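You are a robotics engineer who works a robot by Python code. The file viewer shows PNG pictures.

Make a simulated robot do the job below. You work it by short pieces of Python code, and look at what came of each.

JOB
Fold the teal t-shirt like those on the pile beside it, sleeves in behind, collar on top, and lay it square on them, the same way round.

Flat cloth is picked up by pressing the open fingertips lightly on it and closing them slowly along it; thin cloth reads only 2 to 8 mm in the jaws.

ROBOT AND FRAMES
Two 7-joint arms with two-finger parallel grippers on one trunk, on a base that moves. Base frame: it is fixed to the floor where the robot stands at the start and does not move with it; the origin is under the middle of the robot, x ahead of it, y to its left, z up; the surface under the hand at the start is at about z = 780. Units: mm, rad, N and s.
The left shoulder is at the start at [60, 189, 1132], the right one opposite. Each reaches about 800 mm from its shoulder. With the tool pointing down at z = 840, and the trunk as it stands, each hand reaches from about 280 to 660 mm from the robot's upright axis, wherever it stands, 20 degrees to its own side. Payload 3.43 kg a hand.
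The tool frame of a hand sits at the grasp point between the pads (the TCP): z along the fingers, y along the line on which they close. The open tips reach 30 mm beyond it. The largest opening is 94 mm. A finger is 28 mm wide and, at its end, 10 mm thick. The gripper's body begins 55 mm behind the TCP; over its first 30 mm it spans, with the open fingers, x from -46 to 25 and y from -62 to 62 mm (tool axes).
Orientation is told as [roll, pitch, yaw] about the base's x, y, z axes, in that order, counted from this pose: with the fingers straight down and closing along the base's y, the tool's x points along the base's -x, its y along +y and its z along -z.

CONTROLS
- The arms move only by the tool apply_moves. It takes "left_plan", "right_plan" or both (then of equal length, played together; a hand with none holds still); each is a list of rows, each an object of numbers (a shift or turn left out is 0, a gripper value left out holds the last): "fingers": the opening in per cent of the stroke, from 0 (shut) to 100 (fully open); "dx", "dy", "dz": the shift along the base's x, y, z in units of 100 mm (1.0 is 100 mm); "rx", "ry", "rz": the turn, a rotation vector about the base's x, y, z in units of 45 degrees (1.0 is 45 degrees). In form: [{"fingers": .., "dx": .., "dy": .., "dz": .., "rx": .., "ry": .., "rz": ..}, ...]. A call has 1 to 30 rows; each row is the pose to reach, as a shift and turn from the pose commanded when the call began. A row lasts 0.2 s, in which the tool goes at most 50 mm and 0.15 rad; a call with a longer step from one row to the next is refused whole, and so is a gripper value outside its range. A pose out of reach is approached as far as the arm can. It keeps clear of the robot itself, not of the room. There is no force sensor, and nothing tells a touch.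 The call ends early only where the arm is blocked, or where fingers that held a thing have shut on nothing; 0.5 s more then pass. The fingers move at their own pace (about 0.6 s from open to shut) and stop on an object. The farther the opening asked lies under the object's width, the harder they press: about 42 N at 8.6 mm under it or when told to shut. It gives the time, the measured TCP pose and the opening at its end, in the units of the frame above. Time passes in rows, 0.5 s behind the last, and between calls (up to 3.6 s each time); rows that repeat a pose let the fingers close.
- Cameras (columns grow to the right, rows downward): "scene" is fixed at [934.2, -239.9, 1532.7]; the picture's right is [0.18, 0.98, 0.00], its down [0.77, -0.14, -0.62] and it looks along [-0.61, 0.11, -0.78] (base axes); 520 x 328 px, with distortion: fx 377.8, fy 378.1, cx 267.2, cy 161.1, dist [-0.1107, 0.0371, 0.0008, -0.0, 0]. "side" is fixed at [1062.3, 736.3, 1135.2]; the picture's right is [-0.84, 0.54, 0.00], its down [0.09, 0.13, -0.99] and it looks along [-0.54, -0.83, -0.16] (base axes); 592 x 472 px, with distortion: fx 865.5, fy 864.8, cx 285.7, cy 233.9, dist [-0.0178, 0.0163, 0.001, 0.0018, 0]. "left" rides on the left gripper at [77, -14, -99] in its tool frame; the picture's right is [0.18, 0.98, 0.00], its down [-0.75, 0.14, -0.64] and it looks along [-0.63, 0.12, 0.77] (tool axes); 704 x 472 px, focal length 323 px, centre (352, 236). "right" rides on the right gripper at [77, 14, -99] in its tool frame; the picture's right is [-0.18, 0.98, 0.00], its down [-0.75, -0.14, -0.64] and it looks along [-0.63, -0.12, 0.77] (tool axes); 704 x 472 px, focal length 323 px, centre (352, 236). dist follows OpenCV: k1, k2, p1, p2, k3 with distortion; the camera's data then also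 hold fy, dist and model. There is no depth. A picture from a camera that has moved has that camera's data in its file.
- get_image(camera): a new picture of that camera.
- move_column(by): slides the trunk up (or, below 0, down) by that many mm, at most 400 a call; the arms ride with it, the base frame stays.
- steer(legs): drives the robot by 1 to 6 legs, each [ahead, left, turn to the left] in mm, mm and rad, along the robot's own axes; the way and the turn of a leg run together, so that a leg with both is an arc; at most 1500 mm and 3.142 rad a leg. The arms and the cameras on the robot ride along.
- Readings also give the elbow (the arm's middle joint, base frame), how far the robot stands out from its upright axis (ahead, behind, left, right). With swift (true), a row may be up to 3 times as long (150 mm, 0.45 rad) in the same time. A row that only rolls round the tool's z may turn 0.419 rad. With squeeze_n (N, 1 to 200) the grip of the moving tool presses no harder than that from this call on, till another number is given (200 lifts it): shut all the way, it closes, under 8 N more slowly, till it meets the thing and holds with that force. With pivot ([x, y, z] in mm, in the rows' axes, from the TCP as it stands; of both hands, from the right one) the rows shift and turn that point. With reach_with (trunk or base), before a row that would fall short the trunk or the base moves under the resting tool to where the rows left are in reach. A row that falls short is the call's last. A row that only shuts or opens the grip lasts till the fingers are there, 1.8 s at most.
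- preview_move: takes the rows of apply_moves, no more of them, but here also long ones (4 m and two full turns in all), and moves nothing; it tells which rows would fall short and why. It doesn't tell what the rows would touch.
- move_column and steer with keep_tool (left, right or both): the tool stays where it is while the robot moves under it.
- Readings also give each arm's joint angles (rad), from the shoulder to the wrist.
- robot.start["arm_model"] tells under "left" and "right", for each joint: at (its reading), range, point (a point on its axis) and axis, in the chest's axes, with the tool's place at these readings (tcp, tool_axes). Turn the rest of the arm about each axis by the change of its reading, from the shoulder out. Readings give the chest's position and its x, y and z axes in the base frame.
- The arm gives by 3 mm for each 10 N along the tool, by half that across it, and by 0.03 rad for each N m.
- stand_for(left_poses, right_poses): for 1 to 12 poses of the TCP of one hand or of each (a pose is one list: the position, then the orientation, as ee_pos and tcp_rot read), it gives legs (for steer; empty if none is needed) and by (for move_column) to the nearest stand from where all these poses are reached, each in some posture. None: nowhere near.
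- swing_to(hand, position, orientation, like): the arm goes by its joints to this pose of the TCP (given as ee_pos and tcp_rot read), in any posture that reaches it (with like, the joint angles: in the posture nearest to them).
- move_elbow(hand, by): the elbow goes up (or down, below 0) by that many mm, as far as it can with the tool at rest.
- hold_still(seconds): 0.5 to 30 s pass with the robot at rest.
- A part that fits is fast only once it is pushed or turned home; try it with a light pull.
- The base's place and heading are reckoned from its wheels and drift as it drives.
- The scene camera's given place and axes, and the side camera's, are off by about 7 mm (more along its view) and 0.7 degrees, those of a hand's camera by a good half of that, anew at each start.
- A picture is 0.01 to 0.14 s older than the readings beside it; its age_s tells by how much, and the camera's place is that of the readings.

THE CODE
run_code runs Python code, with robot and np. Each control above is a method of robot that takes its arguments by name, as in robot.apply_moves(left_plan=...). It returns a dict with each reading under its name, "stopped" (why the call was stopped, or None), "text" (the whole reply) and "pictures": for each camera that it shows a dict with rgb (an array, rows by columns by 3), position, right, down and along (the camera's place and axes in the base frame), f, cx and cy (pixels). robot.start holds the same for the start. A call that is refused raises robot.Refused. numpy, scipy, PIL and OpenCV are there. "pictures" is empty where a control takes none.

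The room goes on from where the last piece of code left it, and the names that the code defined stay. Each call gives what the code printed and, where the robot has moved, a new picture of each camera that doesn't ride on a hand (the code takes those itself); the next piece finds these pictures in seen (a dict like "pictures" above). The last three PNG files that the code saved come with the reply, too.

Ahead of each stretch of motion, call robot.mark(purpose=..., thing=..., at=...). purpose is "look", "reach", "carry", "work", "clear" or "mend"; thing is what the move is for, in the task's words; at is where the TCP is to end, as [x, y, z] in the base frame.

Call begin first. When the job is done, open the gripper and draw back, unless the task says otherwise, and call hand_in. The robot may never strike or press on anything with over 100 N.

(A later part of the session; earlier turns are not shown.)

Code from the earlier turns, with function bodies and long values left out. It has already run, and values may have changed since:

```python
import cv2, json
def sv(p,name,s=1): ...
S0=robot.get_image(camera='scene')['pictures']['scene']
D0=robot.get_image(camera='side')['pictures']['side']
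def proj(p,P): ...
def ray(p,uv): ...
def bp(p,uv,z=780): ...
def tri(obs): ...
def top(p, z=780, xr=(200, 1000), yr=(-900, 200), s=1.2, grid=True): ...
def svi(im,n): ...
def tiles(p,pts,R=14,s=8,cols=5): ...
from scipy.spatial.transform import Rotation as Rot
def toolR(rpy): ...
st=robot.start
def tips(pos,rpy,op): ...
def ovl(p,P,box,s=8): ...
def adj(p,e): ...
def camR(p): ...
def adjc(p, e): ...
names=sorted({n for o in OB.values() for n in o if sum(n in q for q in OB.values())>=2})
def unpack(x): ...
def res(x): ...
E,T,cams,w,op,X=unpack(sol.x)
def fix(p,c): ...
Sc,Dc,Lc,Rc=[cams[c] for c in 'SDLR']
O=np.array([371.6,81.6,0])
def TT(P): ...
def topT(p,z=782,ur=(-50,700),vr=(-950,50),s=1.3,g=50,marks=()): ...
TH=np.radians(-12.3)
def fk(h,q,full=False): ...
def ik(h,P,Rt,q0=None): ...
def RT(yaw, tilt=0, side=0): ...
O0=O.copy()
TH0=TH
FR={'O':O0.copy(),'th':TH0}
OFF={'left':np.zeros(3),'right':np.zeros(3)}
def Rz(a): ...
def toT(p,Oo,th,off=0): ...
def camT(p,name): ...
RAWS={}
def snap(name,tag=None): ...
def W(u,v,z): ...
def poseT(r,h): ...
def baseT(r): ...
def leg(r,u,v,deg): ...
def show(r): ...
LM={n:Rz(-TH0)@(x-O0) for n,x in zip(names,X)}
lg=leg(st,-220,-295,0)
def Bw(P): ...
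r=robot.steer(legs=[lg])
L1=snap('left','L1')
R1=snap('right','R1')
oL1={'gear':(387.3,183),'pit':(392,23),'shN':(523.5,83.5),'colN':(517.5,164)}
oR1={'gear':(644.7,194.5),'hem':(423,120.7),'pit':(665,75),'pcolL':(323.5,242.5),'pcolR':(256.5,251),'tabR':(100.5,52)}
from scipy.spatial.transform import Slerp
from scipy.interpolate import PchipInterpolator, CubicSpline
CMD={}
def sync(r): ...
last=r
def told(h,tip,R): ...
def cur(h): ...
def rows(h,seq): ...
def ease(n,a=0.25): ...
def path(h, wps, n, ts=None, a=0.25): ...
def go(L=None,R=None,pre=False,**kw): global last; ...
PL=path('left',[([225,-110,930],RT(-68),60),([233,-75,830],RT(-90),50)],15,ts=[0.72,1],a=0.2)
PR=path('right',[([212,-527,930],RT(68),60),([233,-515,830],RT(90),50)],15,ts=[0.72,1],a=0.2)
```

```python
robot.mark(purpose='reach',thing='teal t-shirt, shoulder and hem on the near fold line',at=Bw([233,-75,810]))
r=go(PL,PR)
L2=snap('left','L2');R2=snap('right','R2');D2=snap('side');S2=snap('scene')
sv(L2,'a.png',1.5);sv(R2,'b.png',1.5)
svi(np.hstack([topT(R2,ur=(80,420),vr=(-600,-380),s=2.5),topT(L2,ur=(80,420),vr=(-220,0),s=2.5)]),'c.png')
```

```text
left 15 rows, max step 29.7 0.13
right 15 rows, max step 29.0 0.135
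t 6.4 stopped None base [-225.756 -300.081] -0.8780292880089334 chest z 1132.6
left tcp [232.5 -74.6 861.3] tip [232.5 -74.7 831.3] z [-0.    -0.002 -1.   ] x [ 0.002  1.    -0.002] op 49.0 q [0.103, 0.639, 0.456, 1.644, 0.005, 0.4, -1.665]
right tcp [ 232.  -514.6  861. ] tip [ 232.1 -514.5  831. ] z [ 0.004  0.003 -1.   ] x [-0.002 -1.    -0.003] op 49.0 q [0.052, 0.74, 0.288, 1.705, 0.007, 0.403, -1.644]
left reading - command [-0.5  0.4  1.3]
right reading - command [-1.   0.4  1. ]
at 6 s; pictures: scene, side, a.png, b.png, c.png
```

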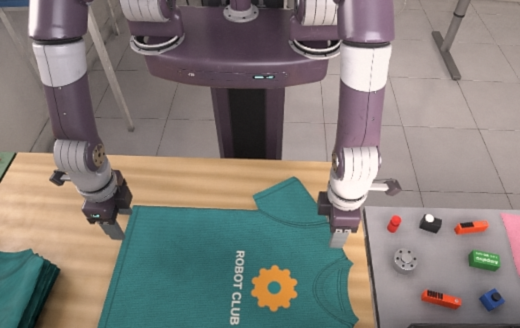

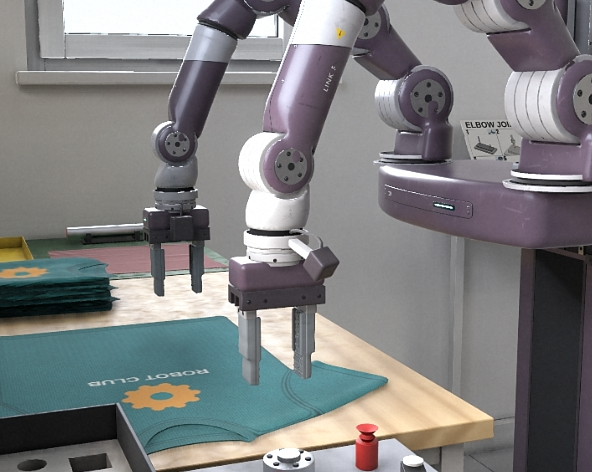

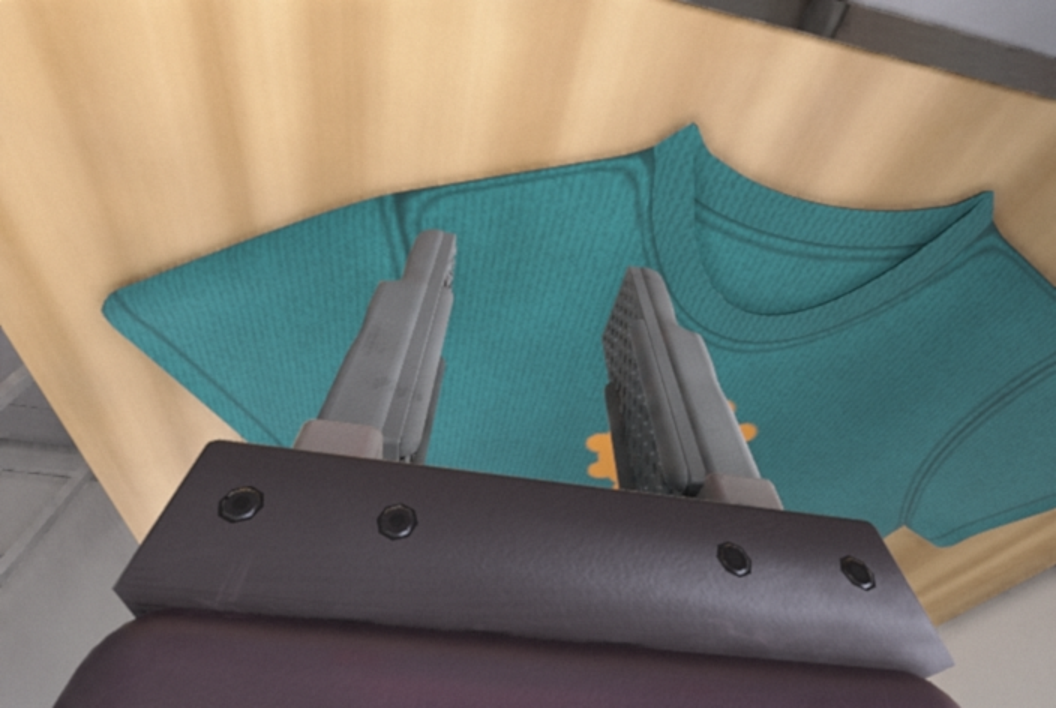

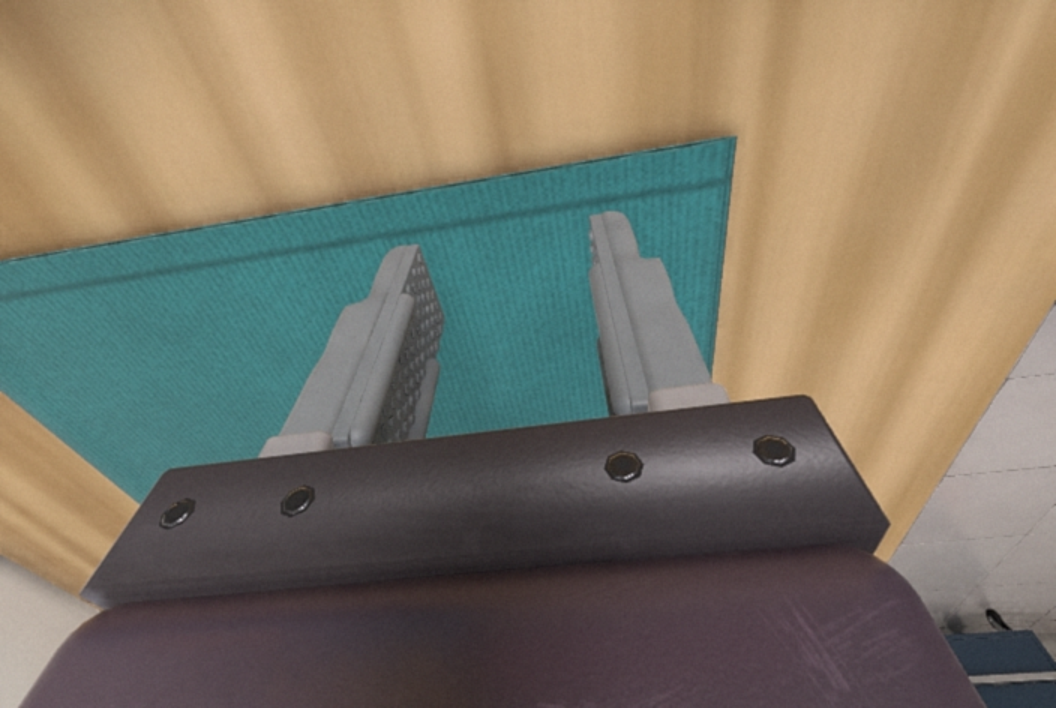

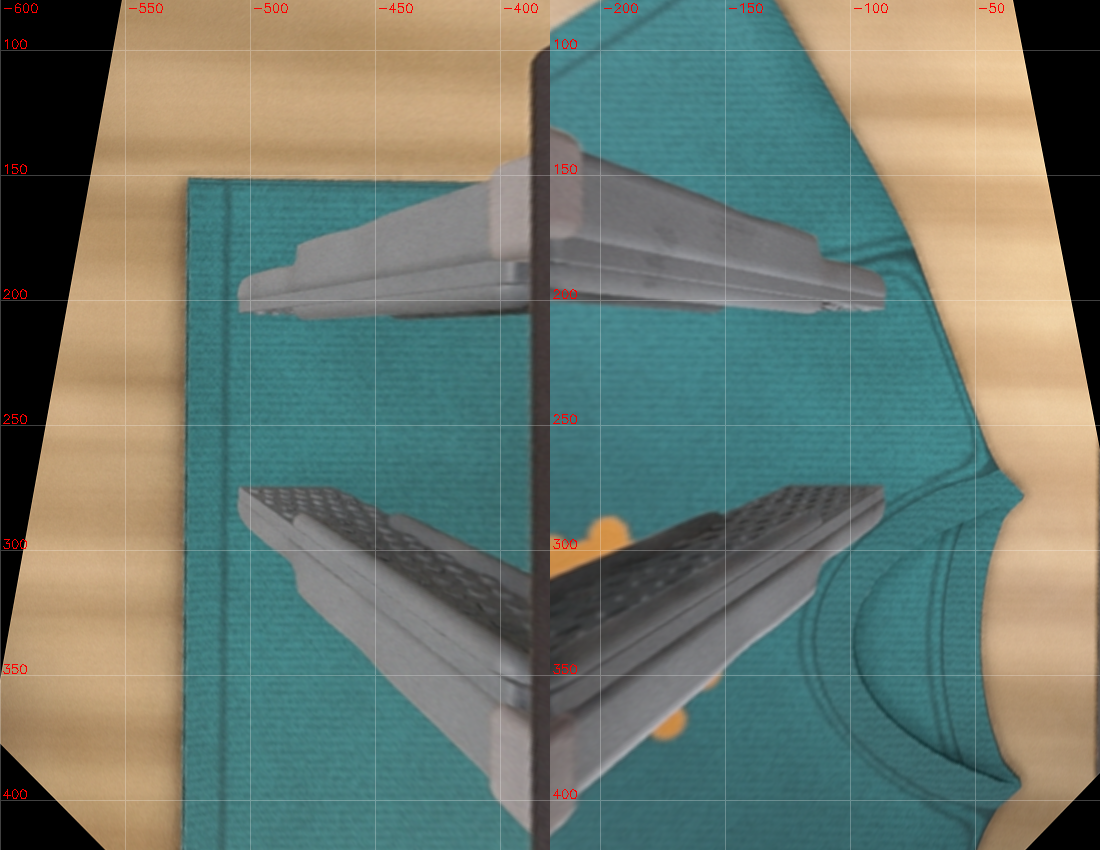

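```python
PL=path('left',[([236.5,-73,795],None,None),([236.5,-73,779],None,None)],6,ts=[0.6,1])
PR=path('right',[([235.5,-511,795],None,None),([235.5,-511,779],None,None)],6,ts=[0.6,1])
r=go(PL,PR)
L3=snap('left');R3=snap('right');D3=snap('side')
def crop(p,box,s): x0,y0,x1,y1=box;return cv2.resize(p['rgb'][y0:y1,x0:x1],None,fx=s,fy=s,interpolation=cv2.INTER_CUBIC)
svi(np.vstack([crop(L3,(220,80,500,240),4),crop(R3,(220,80,500,240),4)]),'a.png');svi(crop(D3,(120,290,340,450),5),'b.png')
```

```text
left 6 rows, max step 12.7 0.0
right 6 rows, max step 12.8 0.0
t 7.9 stopped None base [-225.756 -300.081] -0.8780292880089334 chest z 1132.8
left tcp [235.9 -72.4 812.2] tip [236.  -72.4 782.2] z [ 0.004 -0.002 -1.   ] x [ 0.002  1.    -0.002] op 49.0 q [0.108, 0.777, 0.482, 1.553, 0.009, 0.325, -1.674]
right tcp [ 235.1 -510.4  811.8] tip [ 235.2 -510.3  781.8] z [ 0.002  0.002 -1.   ] x [-0.002 -1.    -0.002] op 49.0 q [0.042, 0.874, 0.316, 1.613, 0.007, 0.335, -1.634]
left reading - command [-0.6  0.6  3.2]
right reading - command [-0.4  0.6  2.8]
at 8 s; pictures: scene, side, a.png, b.png
```

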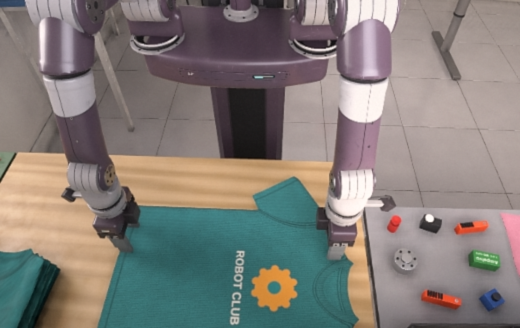

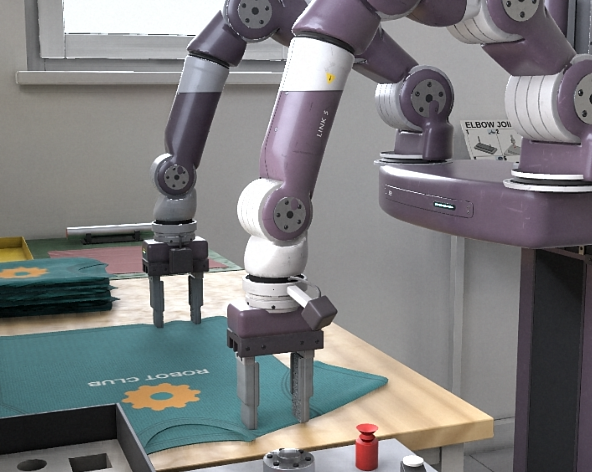

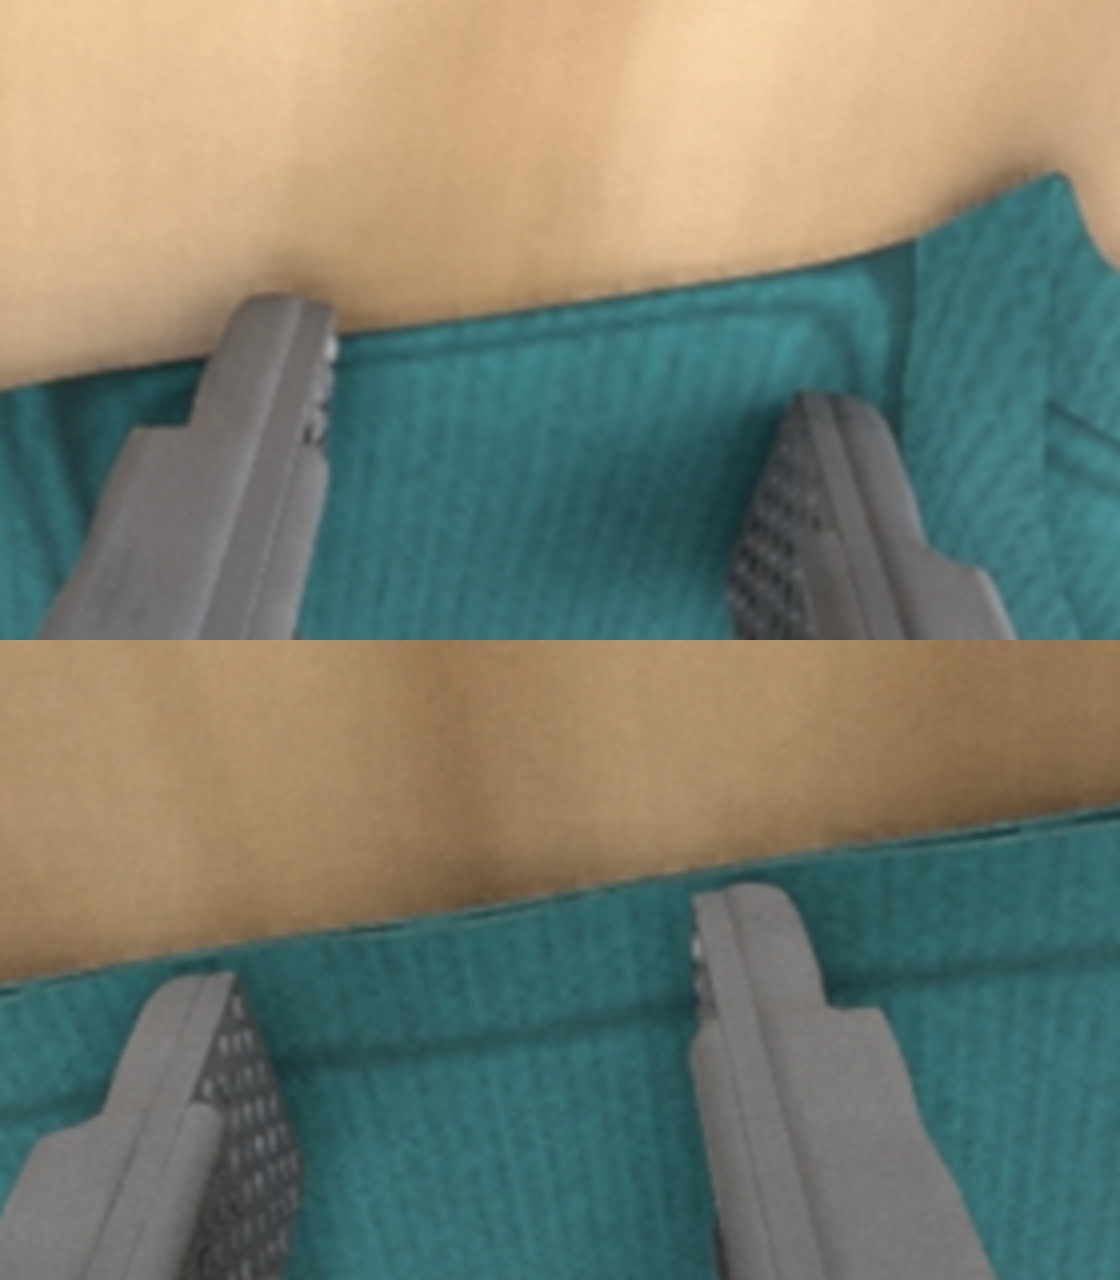

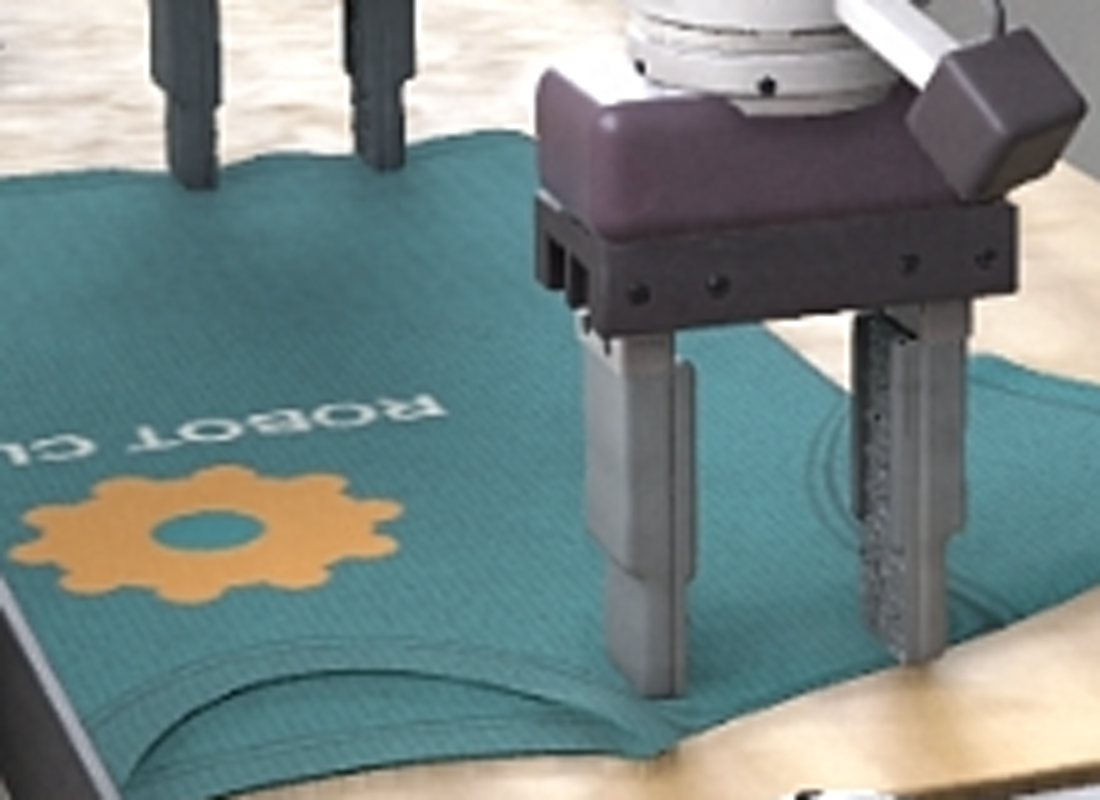

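```python
def closing(h,dz=-1,start=50,step=4):
    t,R=cur(h);t=t+[0,0,dz];fs=list(np.arange(start-step,12.5,-step))+[0,0]
    return [(t,R,f) for f in fs]
r=go(closing('left'),closing('right'))
L4=snap('left');R4=snap('right');D4=snap('side')
svi(np.vstack([crop(L4,(220,80,500,240),4),crop(R4,(220,80,500,240),4)]),'a.png');svi(crop(D4,(120,290,340,450),5),'b.png')
```

```text
left 11 rows, max step 1.0 0.0
right 11 rows, max step 1.0 0.0
t 21.0 stopped None base [-225.756 -300.081] -0.8780292880089334 chest z 1132.6
left tcp [237.4 -72.6 812. ] tip [237.4 -72.7 782. ] z [ 0.002 -0.005 -1.   ] x [-0.001  1.    -0.005] op 5.4 q [0.108, 0.782, 0.478, 1.546, 0.014, 0.333, -1.676]
right tcp [ 235.5 -510.6  811.7] tip [ 235.4 -510.6  781.7] z [-0.002  0.    -1.   ] x [-0.004 -1.     0.   ] op 4.8 q [0.042, 0.878, 0.314, 1.607, -0.002, 0.344, -1.623]
left reading - command [0.9 0.4 4. ]
right reading - command [-0.   0.4  3.7]
at 21 s; pictures: scene, side, a.png, b.png
```

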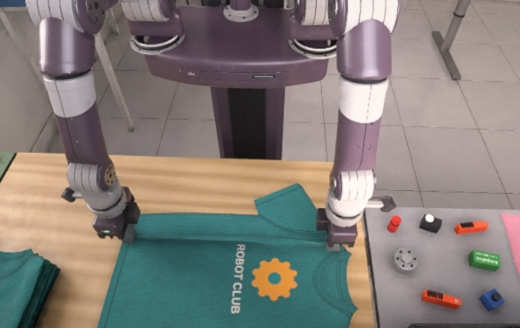

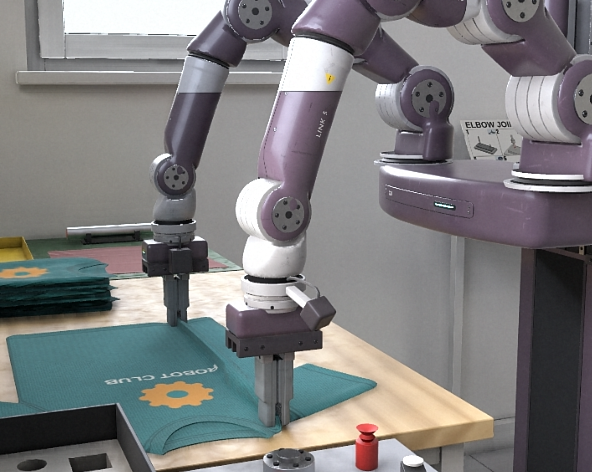

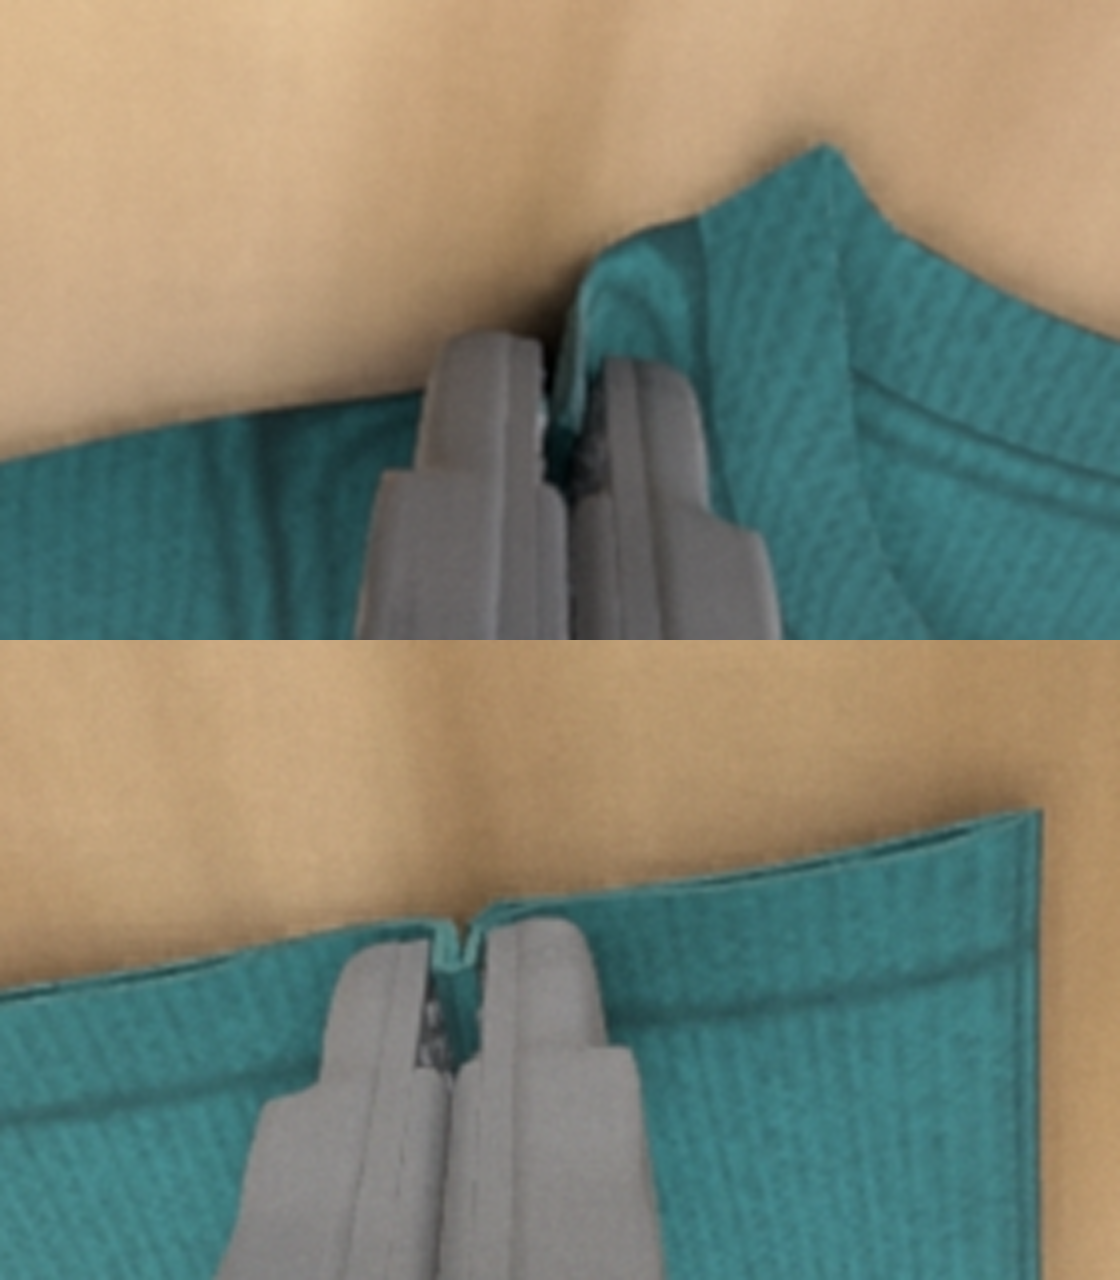

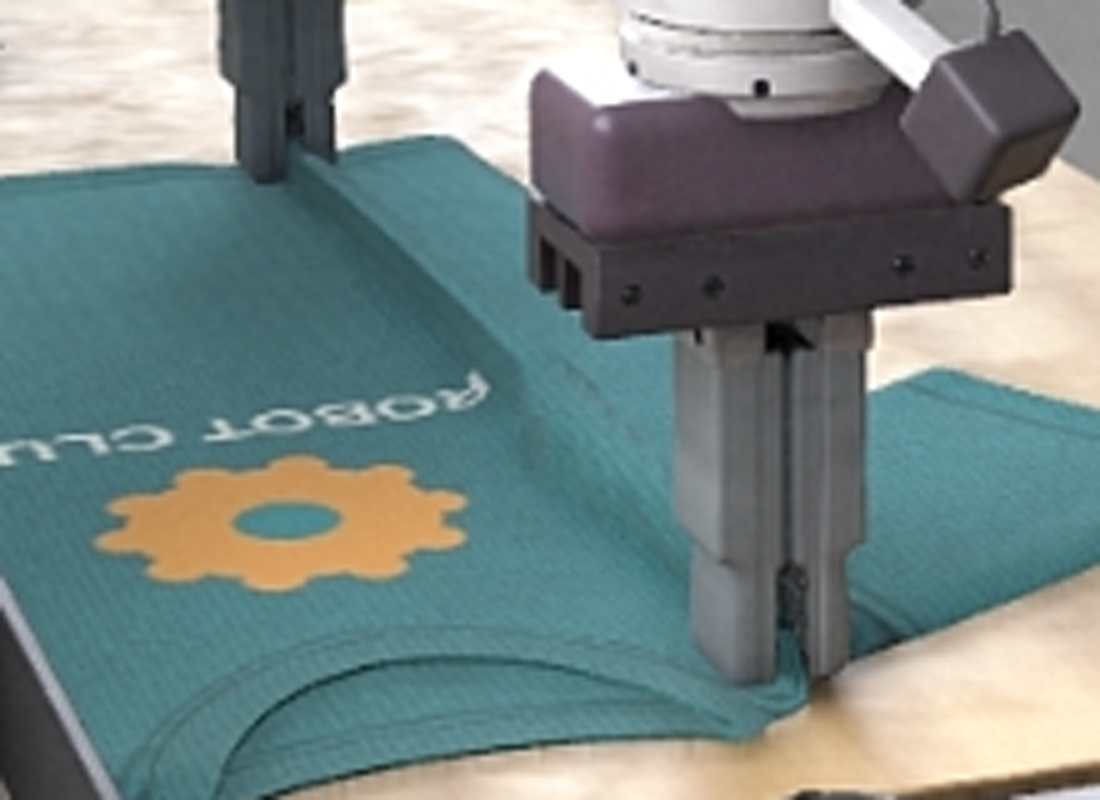

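```python
S4=snap('scene')
svi(topT(S4,ur=(0,430),vr=(-650,20),s=2),'a.png')
svi(np.hstack([topT(R4,ur=(80,520),vr=(-600,-380),s=2.2),topT(L4,ur=(80,520),vr=(-220,0),s=2.2)]),'b.png')
VL,VR=-72.5,-511.5
def both(wps,n,ts=None,a=0.25,dL=0,dR=0):
    # wps: (u,z,tilt[,opening])
    o=[]
    for h,v,yaw,d in(('left',VL,-90,dL),('right',VR,90,dR)):
        o.append(path(h,[([w[0]+d,v,w[1]],RT(yaw,w[2]),w[3] if len(w)>3 else None) for w in wps],n,ts,a))
    return o
PL,PR=both([(232,880,4),(200,1020,15),(160,1155,27)],18)
go(PL,PR,pre=True)
```

```text
left 18 rows, max step 27.5 0.041
right 18 rows, max step 27.6 0.041
every row is in reach
at 21 s; pictures: scene, side, a.png, b.png
```

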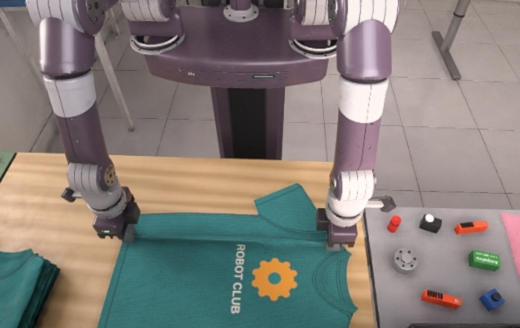

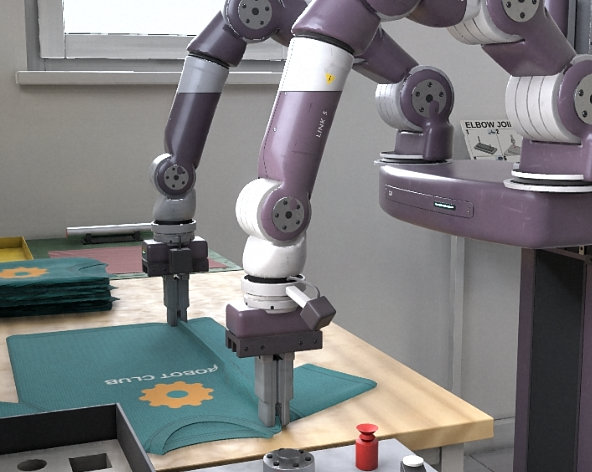

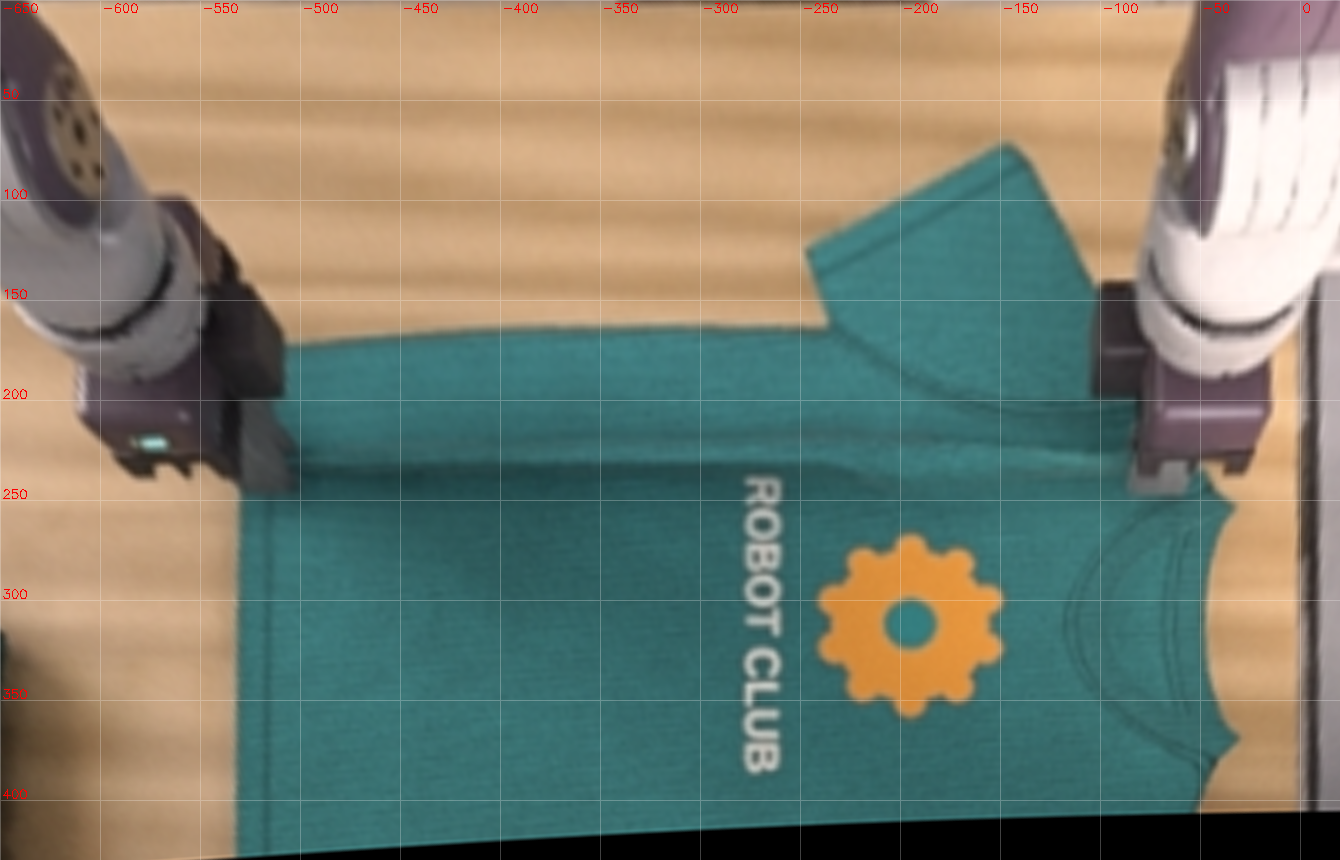

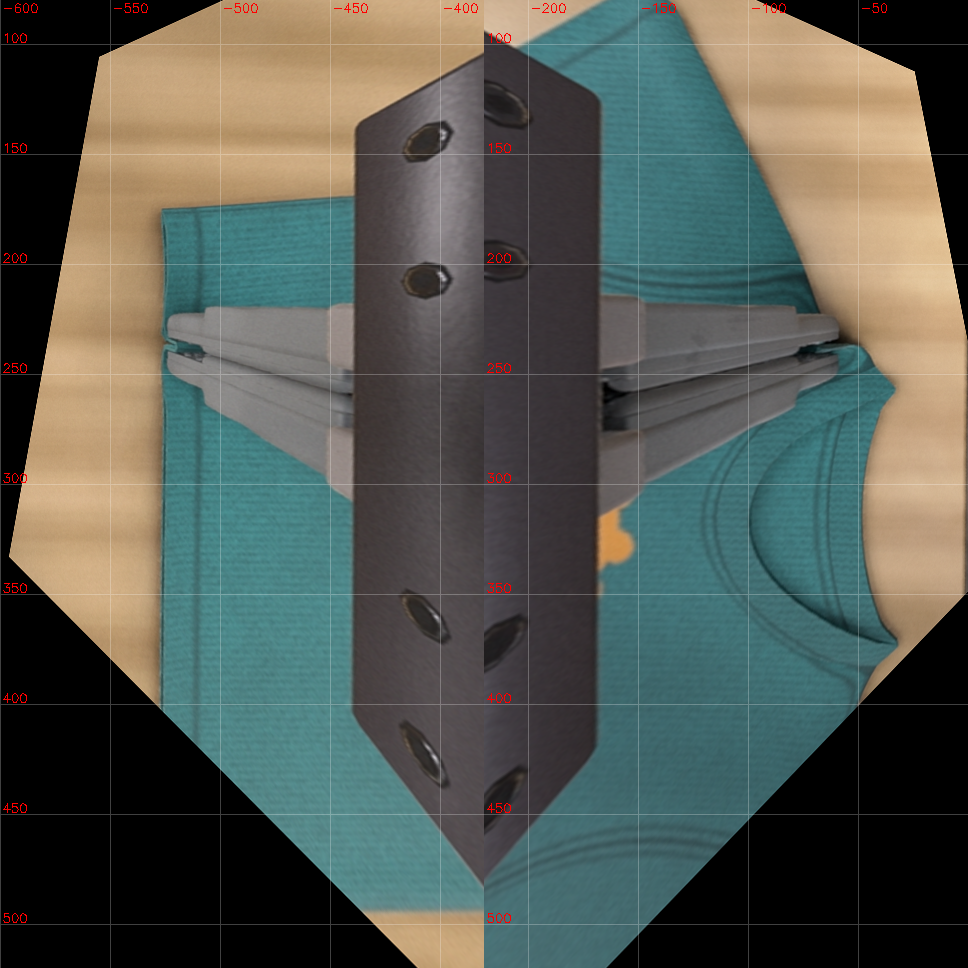

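```python
robot.mark(purpose='work',thing='teal t-shirt: lift it by the near fold line',at=Bw([146,-72,1182]))
r=go(PL,PR)
L5=snap('left');R5=snap('right');D5=snap('side');S5=snap('scene')
svi(np.vstack([L5['rgb'],R5['rgb']]),'a.png');sv(D5,'b.png',2);sv(S5,'c.png',2.2)
```

```text
left 18 rows, max step 27.5 0.041
right 18 rows, max step 27.6 0.041
t 25.2 stopped None base [-225.756 -300.081] -0.8780292880089334 chest z 1135.5
left tcp [ 144.9  -72.3 1182.8] tip [ 158.4  -72.2 1156. ] z [ 0.451  0.003 -0.892] x [-0.003  1.     0.002] op 5.0 q [0.183, -0.304, 0.093, 2.224, 0.117, 0.67, -1.812]
right tcp [ 145.1 -510.9 1182.5] tip [ 158.6 -510.9 1155.7] z [ 0.451 -0.    -0.892] x [-0. -1.  0.] op 4.6 q [0.089, -0.302, 0.155, 2.154, 0.075, 0.668, -1.723]
left reading - command [-1.5  0.2  1.1]
right reading - command [-1.3  0.6  0.8]
at 26 s; pictures: scene, side, a.png, b.png, c.png
```

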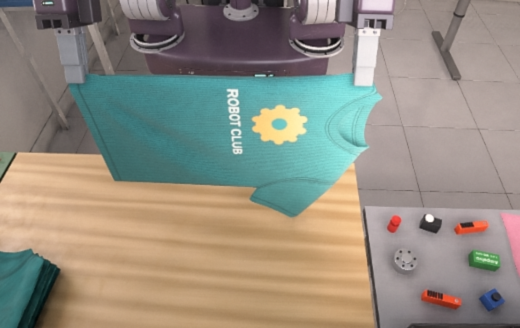

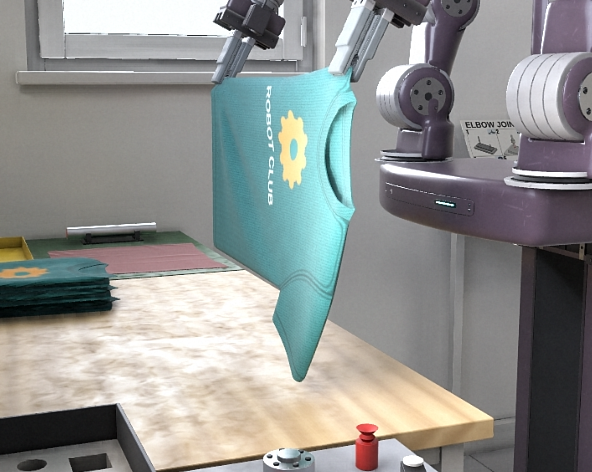

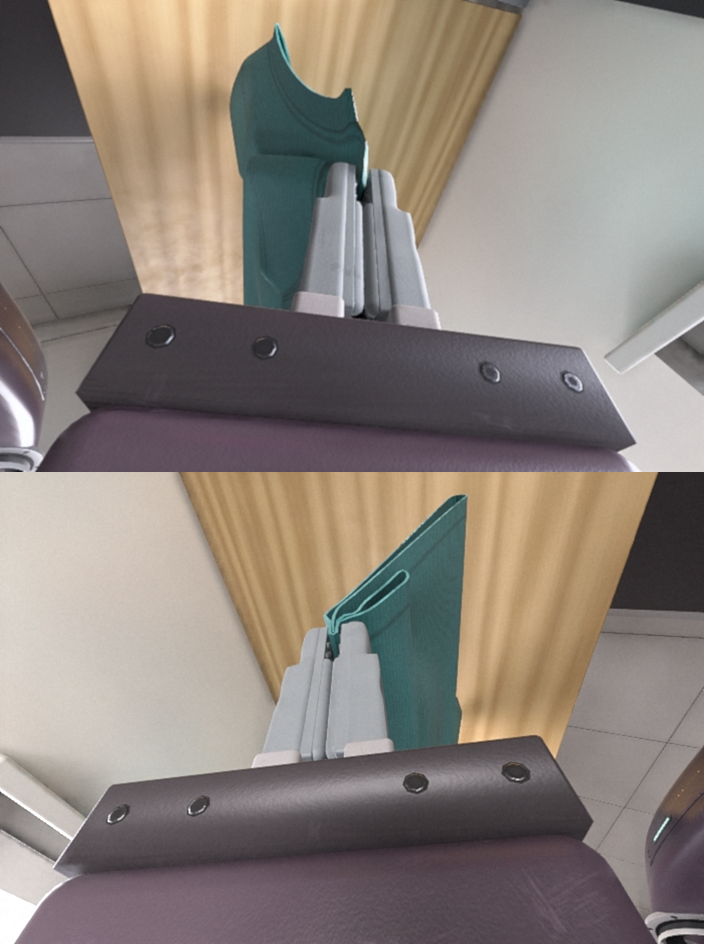

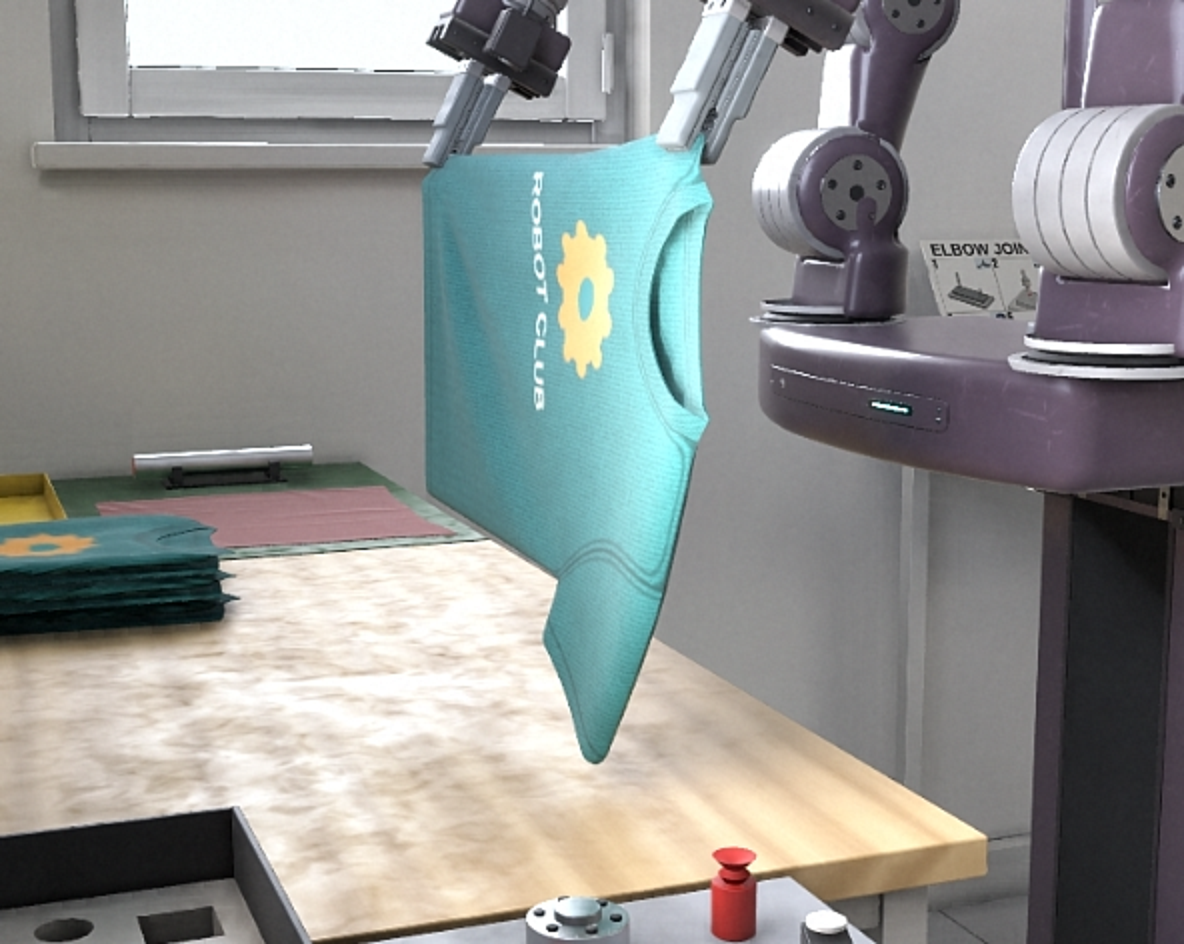

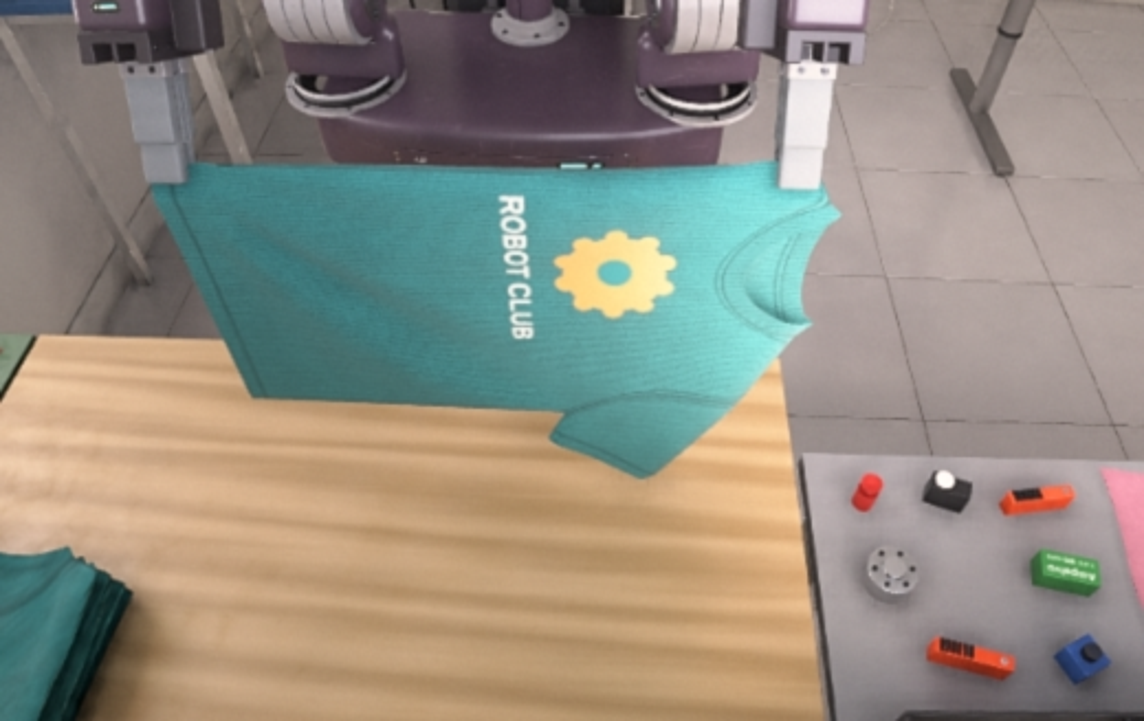

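```python
for n,ob in dict(tip=[(S5,(293.5,217)),(D5,(298,381.5))],hem=[(S5,(114.5,180.5)),(D5,(213.5,245)),(R5,(464,24))],pit=[(S5,(255.5,187.5)),(D5,(278.5,288))],slv=[(S5,(250,199)),(D5,(272,319))],gear=[(S5,(279,123.7)),(D5,(293,150))],colF=[(S5,(368.5,147)),(D5,(354.5,209)),(L5,(277,23))]).items():
    print(n,*tri(ob))
PL,PR=both([(185,1128,27),(275,1060,27),(350,1005,27),(418,948,27)],16)
go(PL,PR,pre=True)
```

```text
tip [ 173.297 -155.416  794.052] [array([ 0. , -0.4]), array([-0.5,  0.4])]
hem [ 165.534 -528.312  901.824] [array([ 1.1, -0.5]), array([2.7, 0.3]), array([-6. , -3.1])]
pit [ 166.513 -238.135  892.599] [array([-0. ,  0.1]), array([ 0.2, -0.1])]
slv [ 169.232 -251.09   849.956] [array([-0.2,  1. ]), array([ 1.4, -0.9])]
gear [ 162.149 -194.922 1072.147] [array([-0.2,  0.6]), array([ 0.7, -0.6])]
colF [ 158.671  -32.205 1018.502] [array([ 0.6, -0.2]), array([-1.1,  0.3]), array([-1.6,  0.7])]
left 16 rows, max step 26.4 0.0
right 16 rows, max step 26.4 0.0
every row is in reach
at 26 s; pictures: scene, side
```

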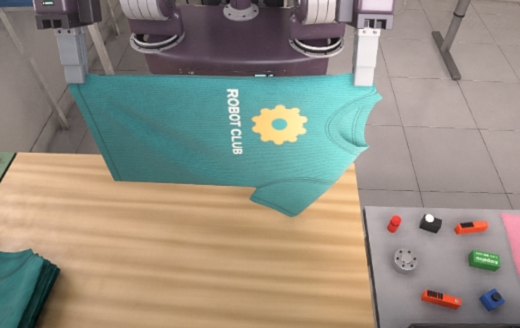

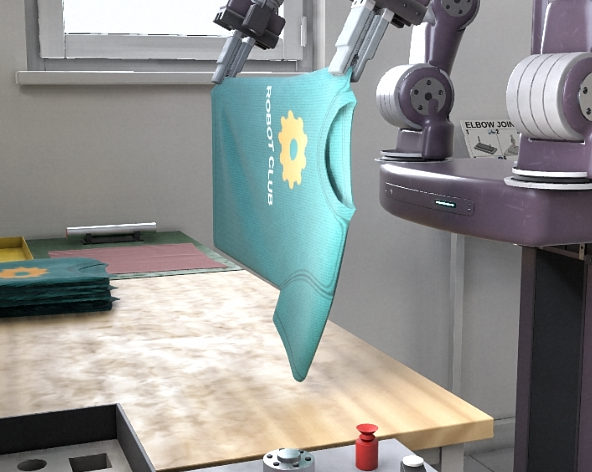

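```python
PL,PR=both([(167,1139,27),(190,1130,27),(222,1116,27),(290,1050,27),(335,1020,27),(411,948,27)],22,a=0.15)
robot.mark(purpose='work',thing='teal t-shirt: fold the far side and sleeve under',at=Bw([397,-72,975]))
r=go(PL,PR)
L6=snap('left');R6=snap('right');D6=snap('side');S6=snap('scene')
svi(np.vstack([L6['rgb'],R6['rgb']]),'a.png');sv(D6,'b.png',2);svi(topT(S6,ur=(50,430),vr=(-650,20),s=2),'c.png')
```

```text
left 22 rows, max step 18.3 0.0
right 22 rows, max step 18.3 0.0
t 30.8 stopped None base [-225.756 -300.081] -0.8780292880089334 chest z 1138.9
left tcp [396.3 -72.7 975. ] tip [409.7 -72.6 948.2] z [ 0.449  0.003 -0.893] x [-0.003  1.     0.002] op 5.0 q [0.091, 0.689, 0.227, 1.463, 0.108, 0.297, -1.738]
right tcp [ 397.3 -510.6  975.5] tip [ 410.8 -510.6  948.7] z [ 0.449 -0.002 -0.893] x [-0.002 -1.     0.001] op 4.6 q [0.033, 0.785, 0.089, 1.477, 0.07, 0.321, -1.679]
left reading - command [-1.1 -0.2  0.3]
right reading - command [-0.1  0.9  0.8]
at 32 s; pictures: scene, side, a.png, b.png, c.png
```

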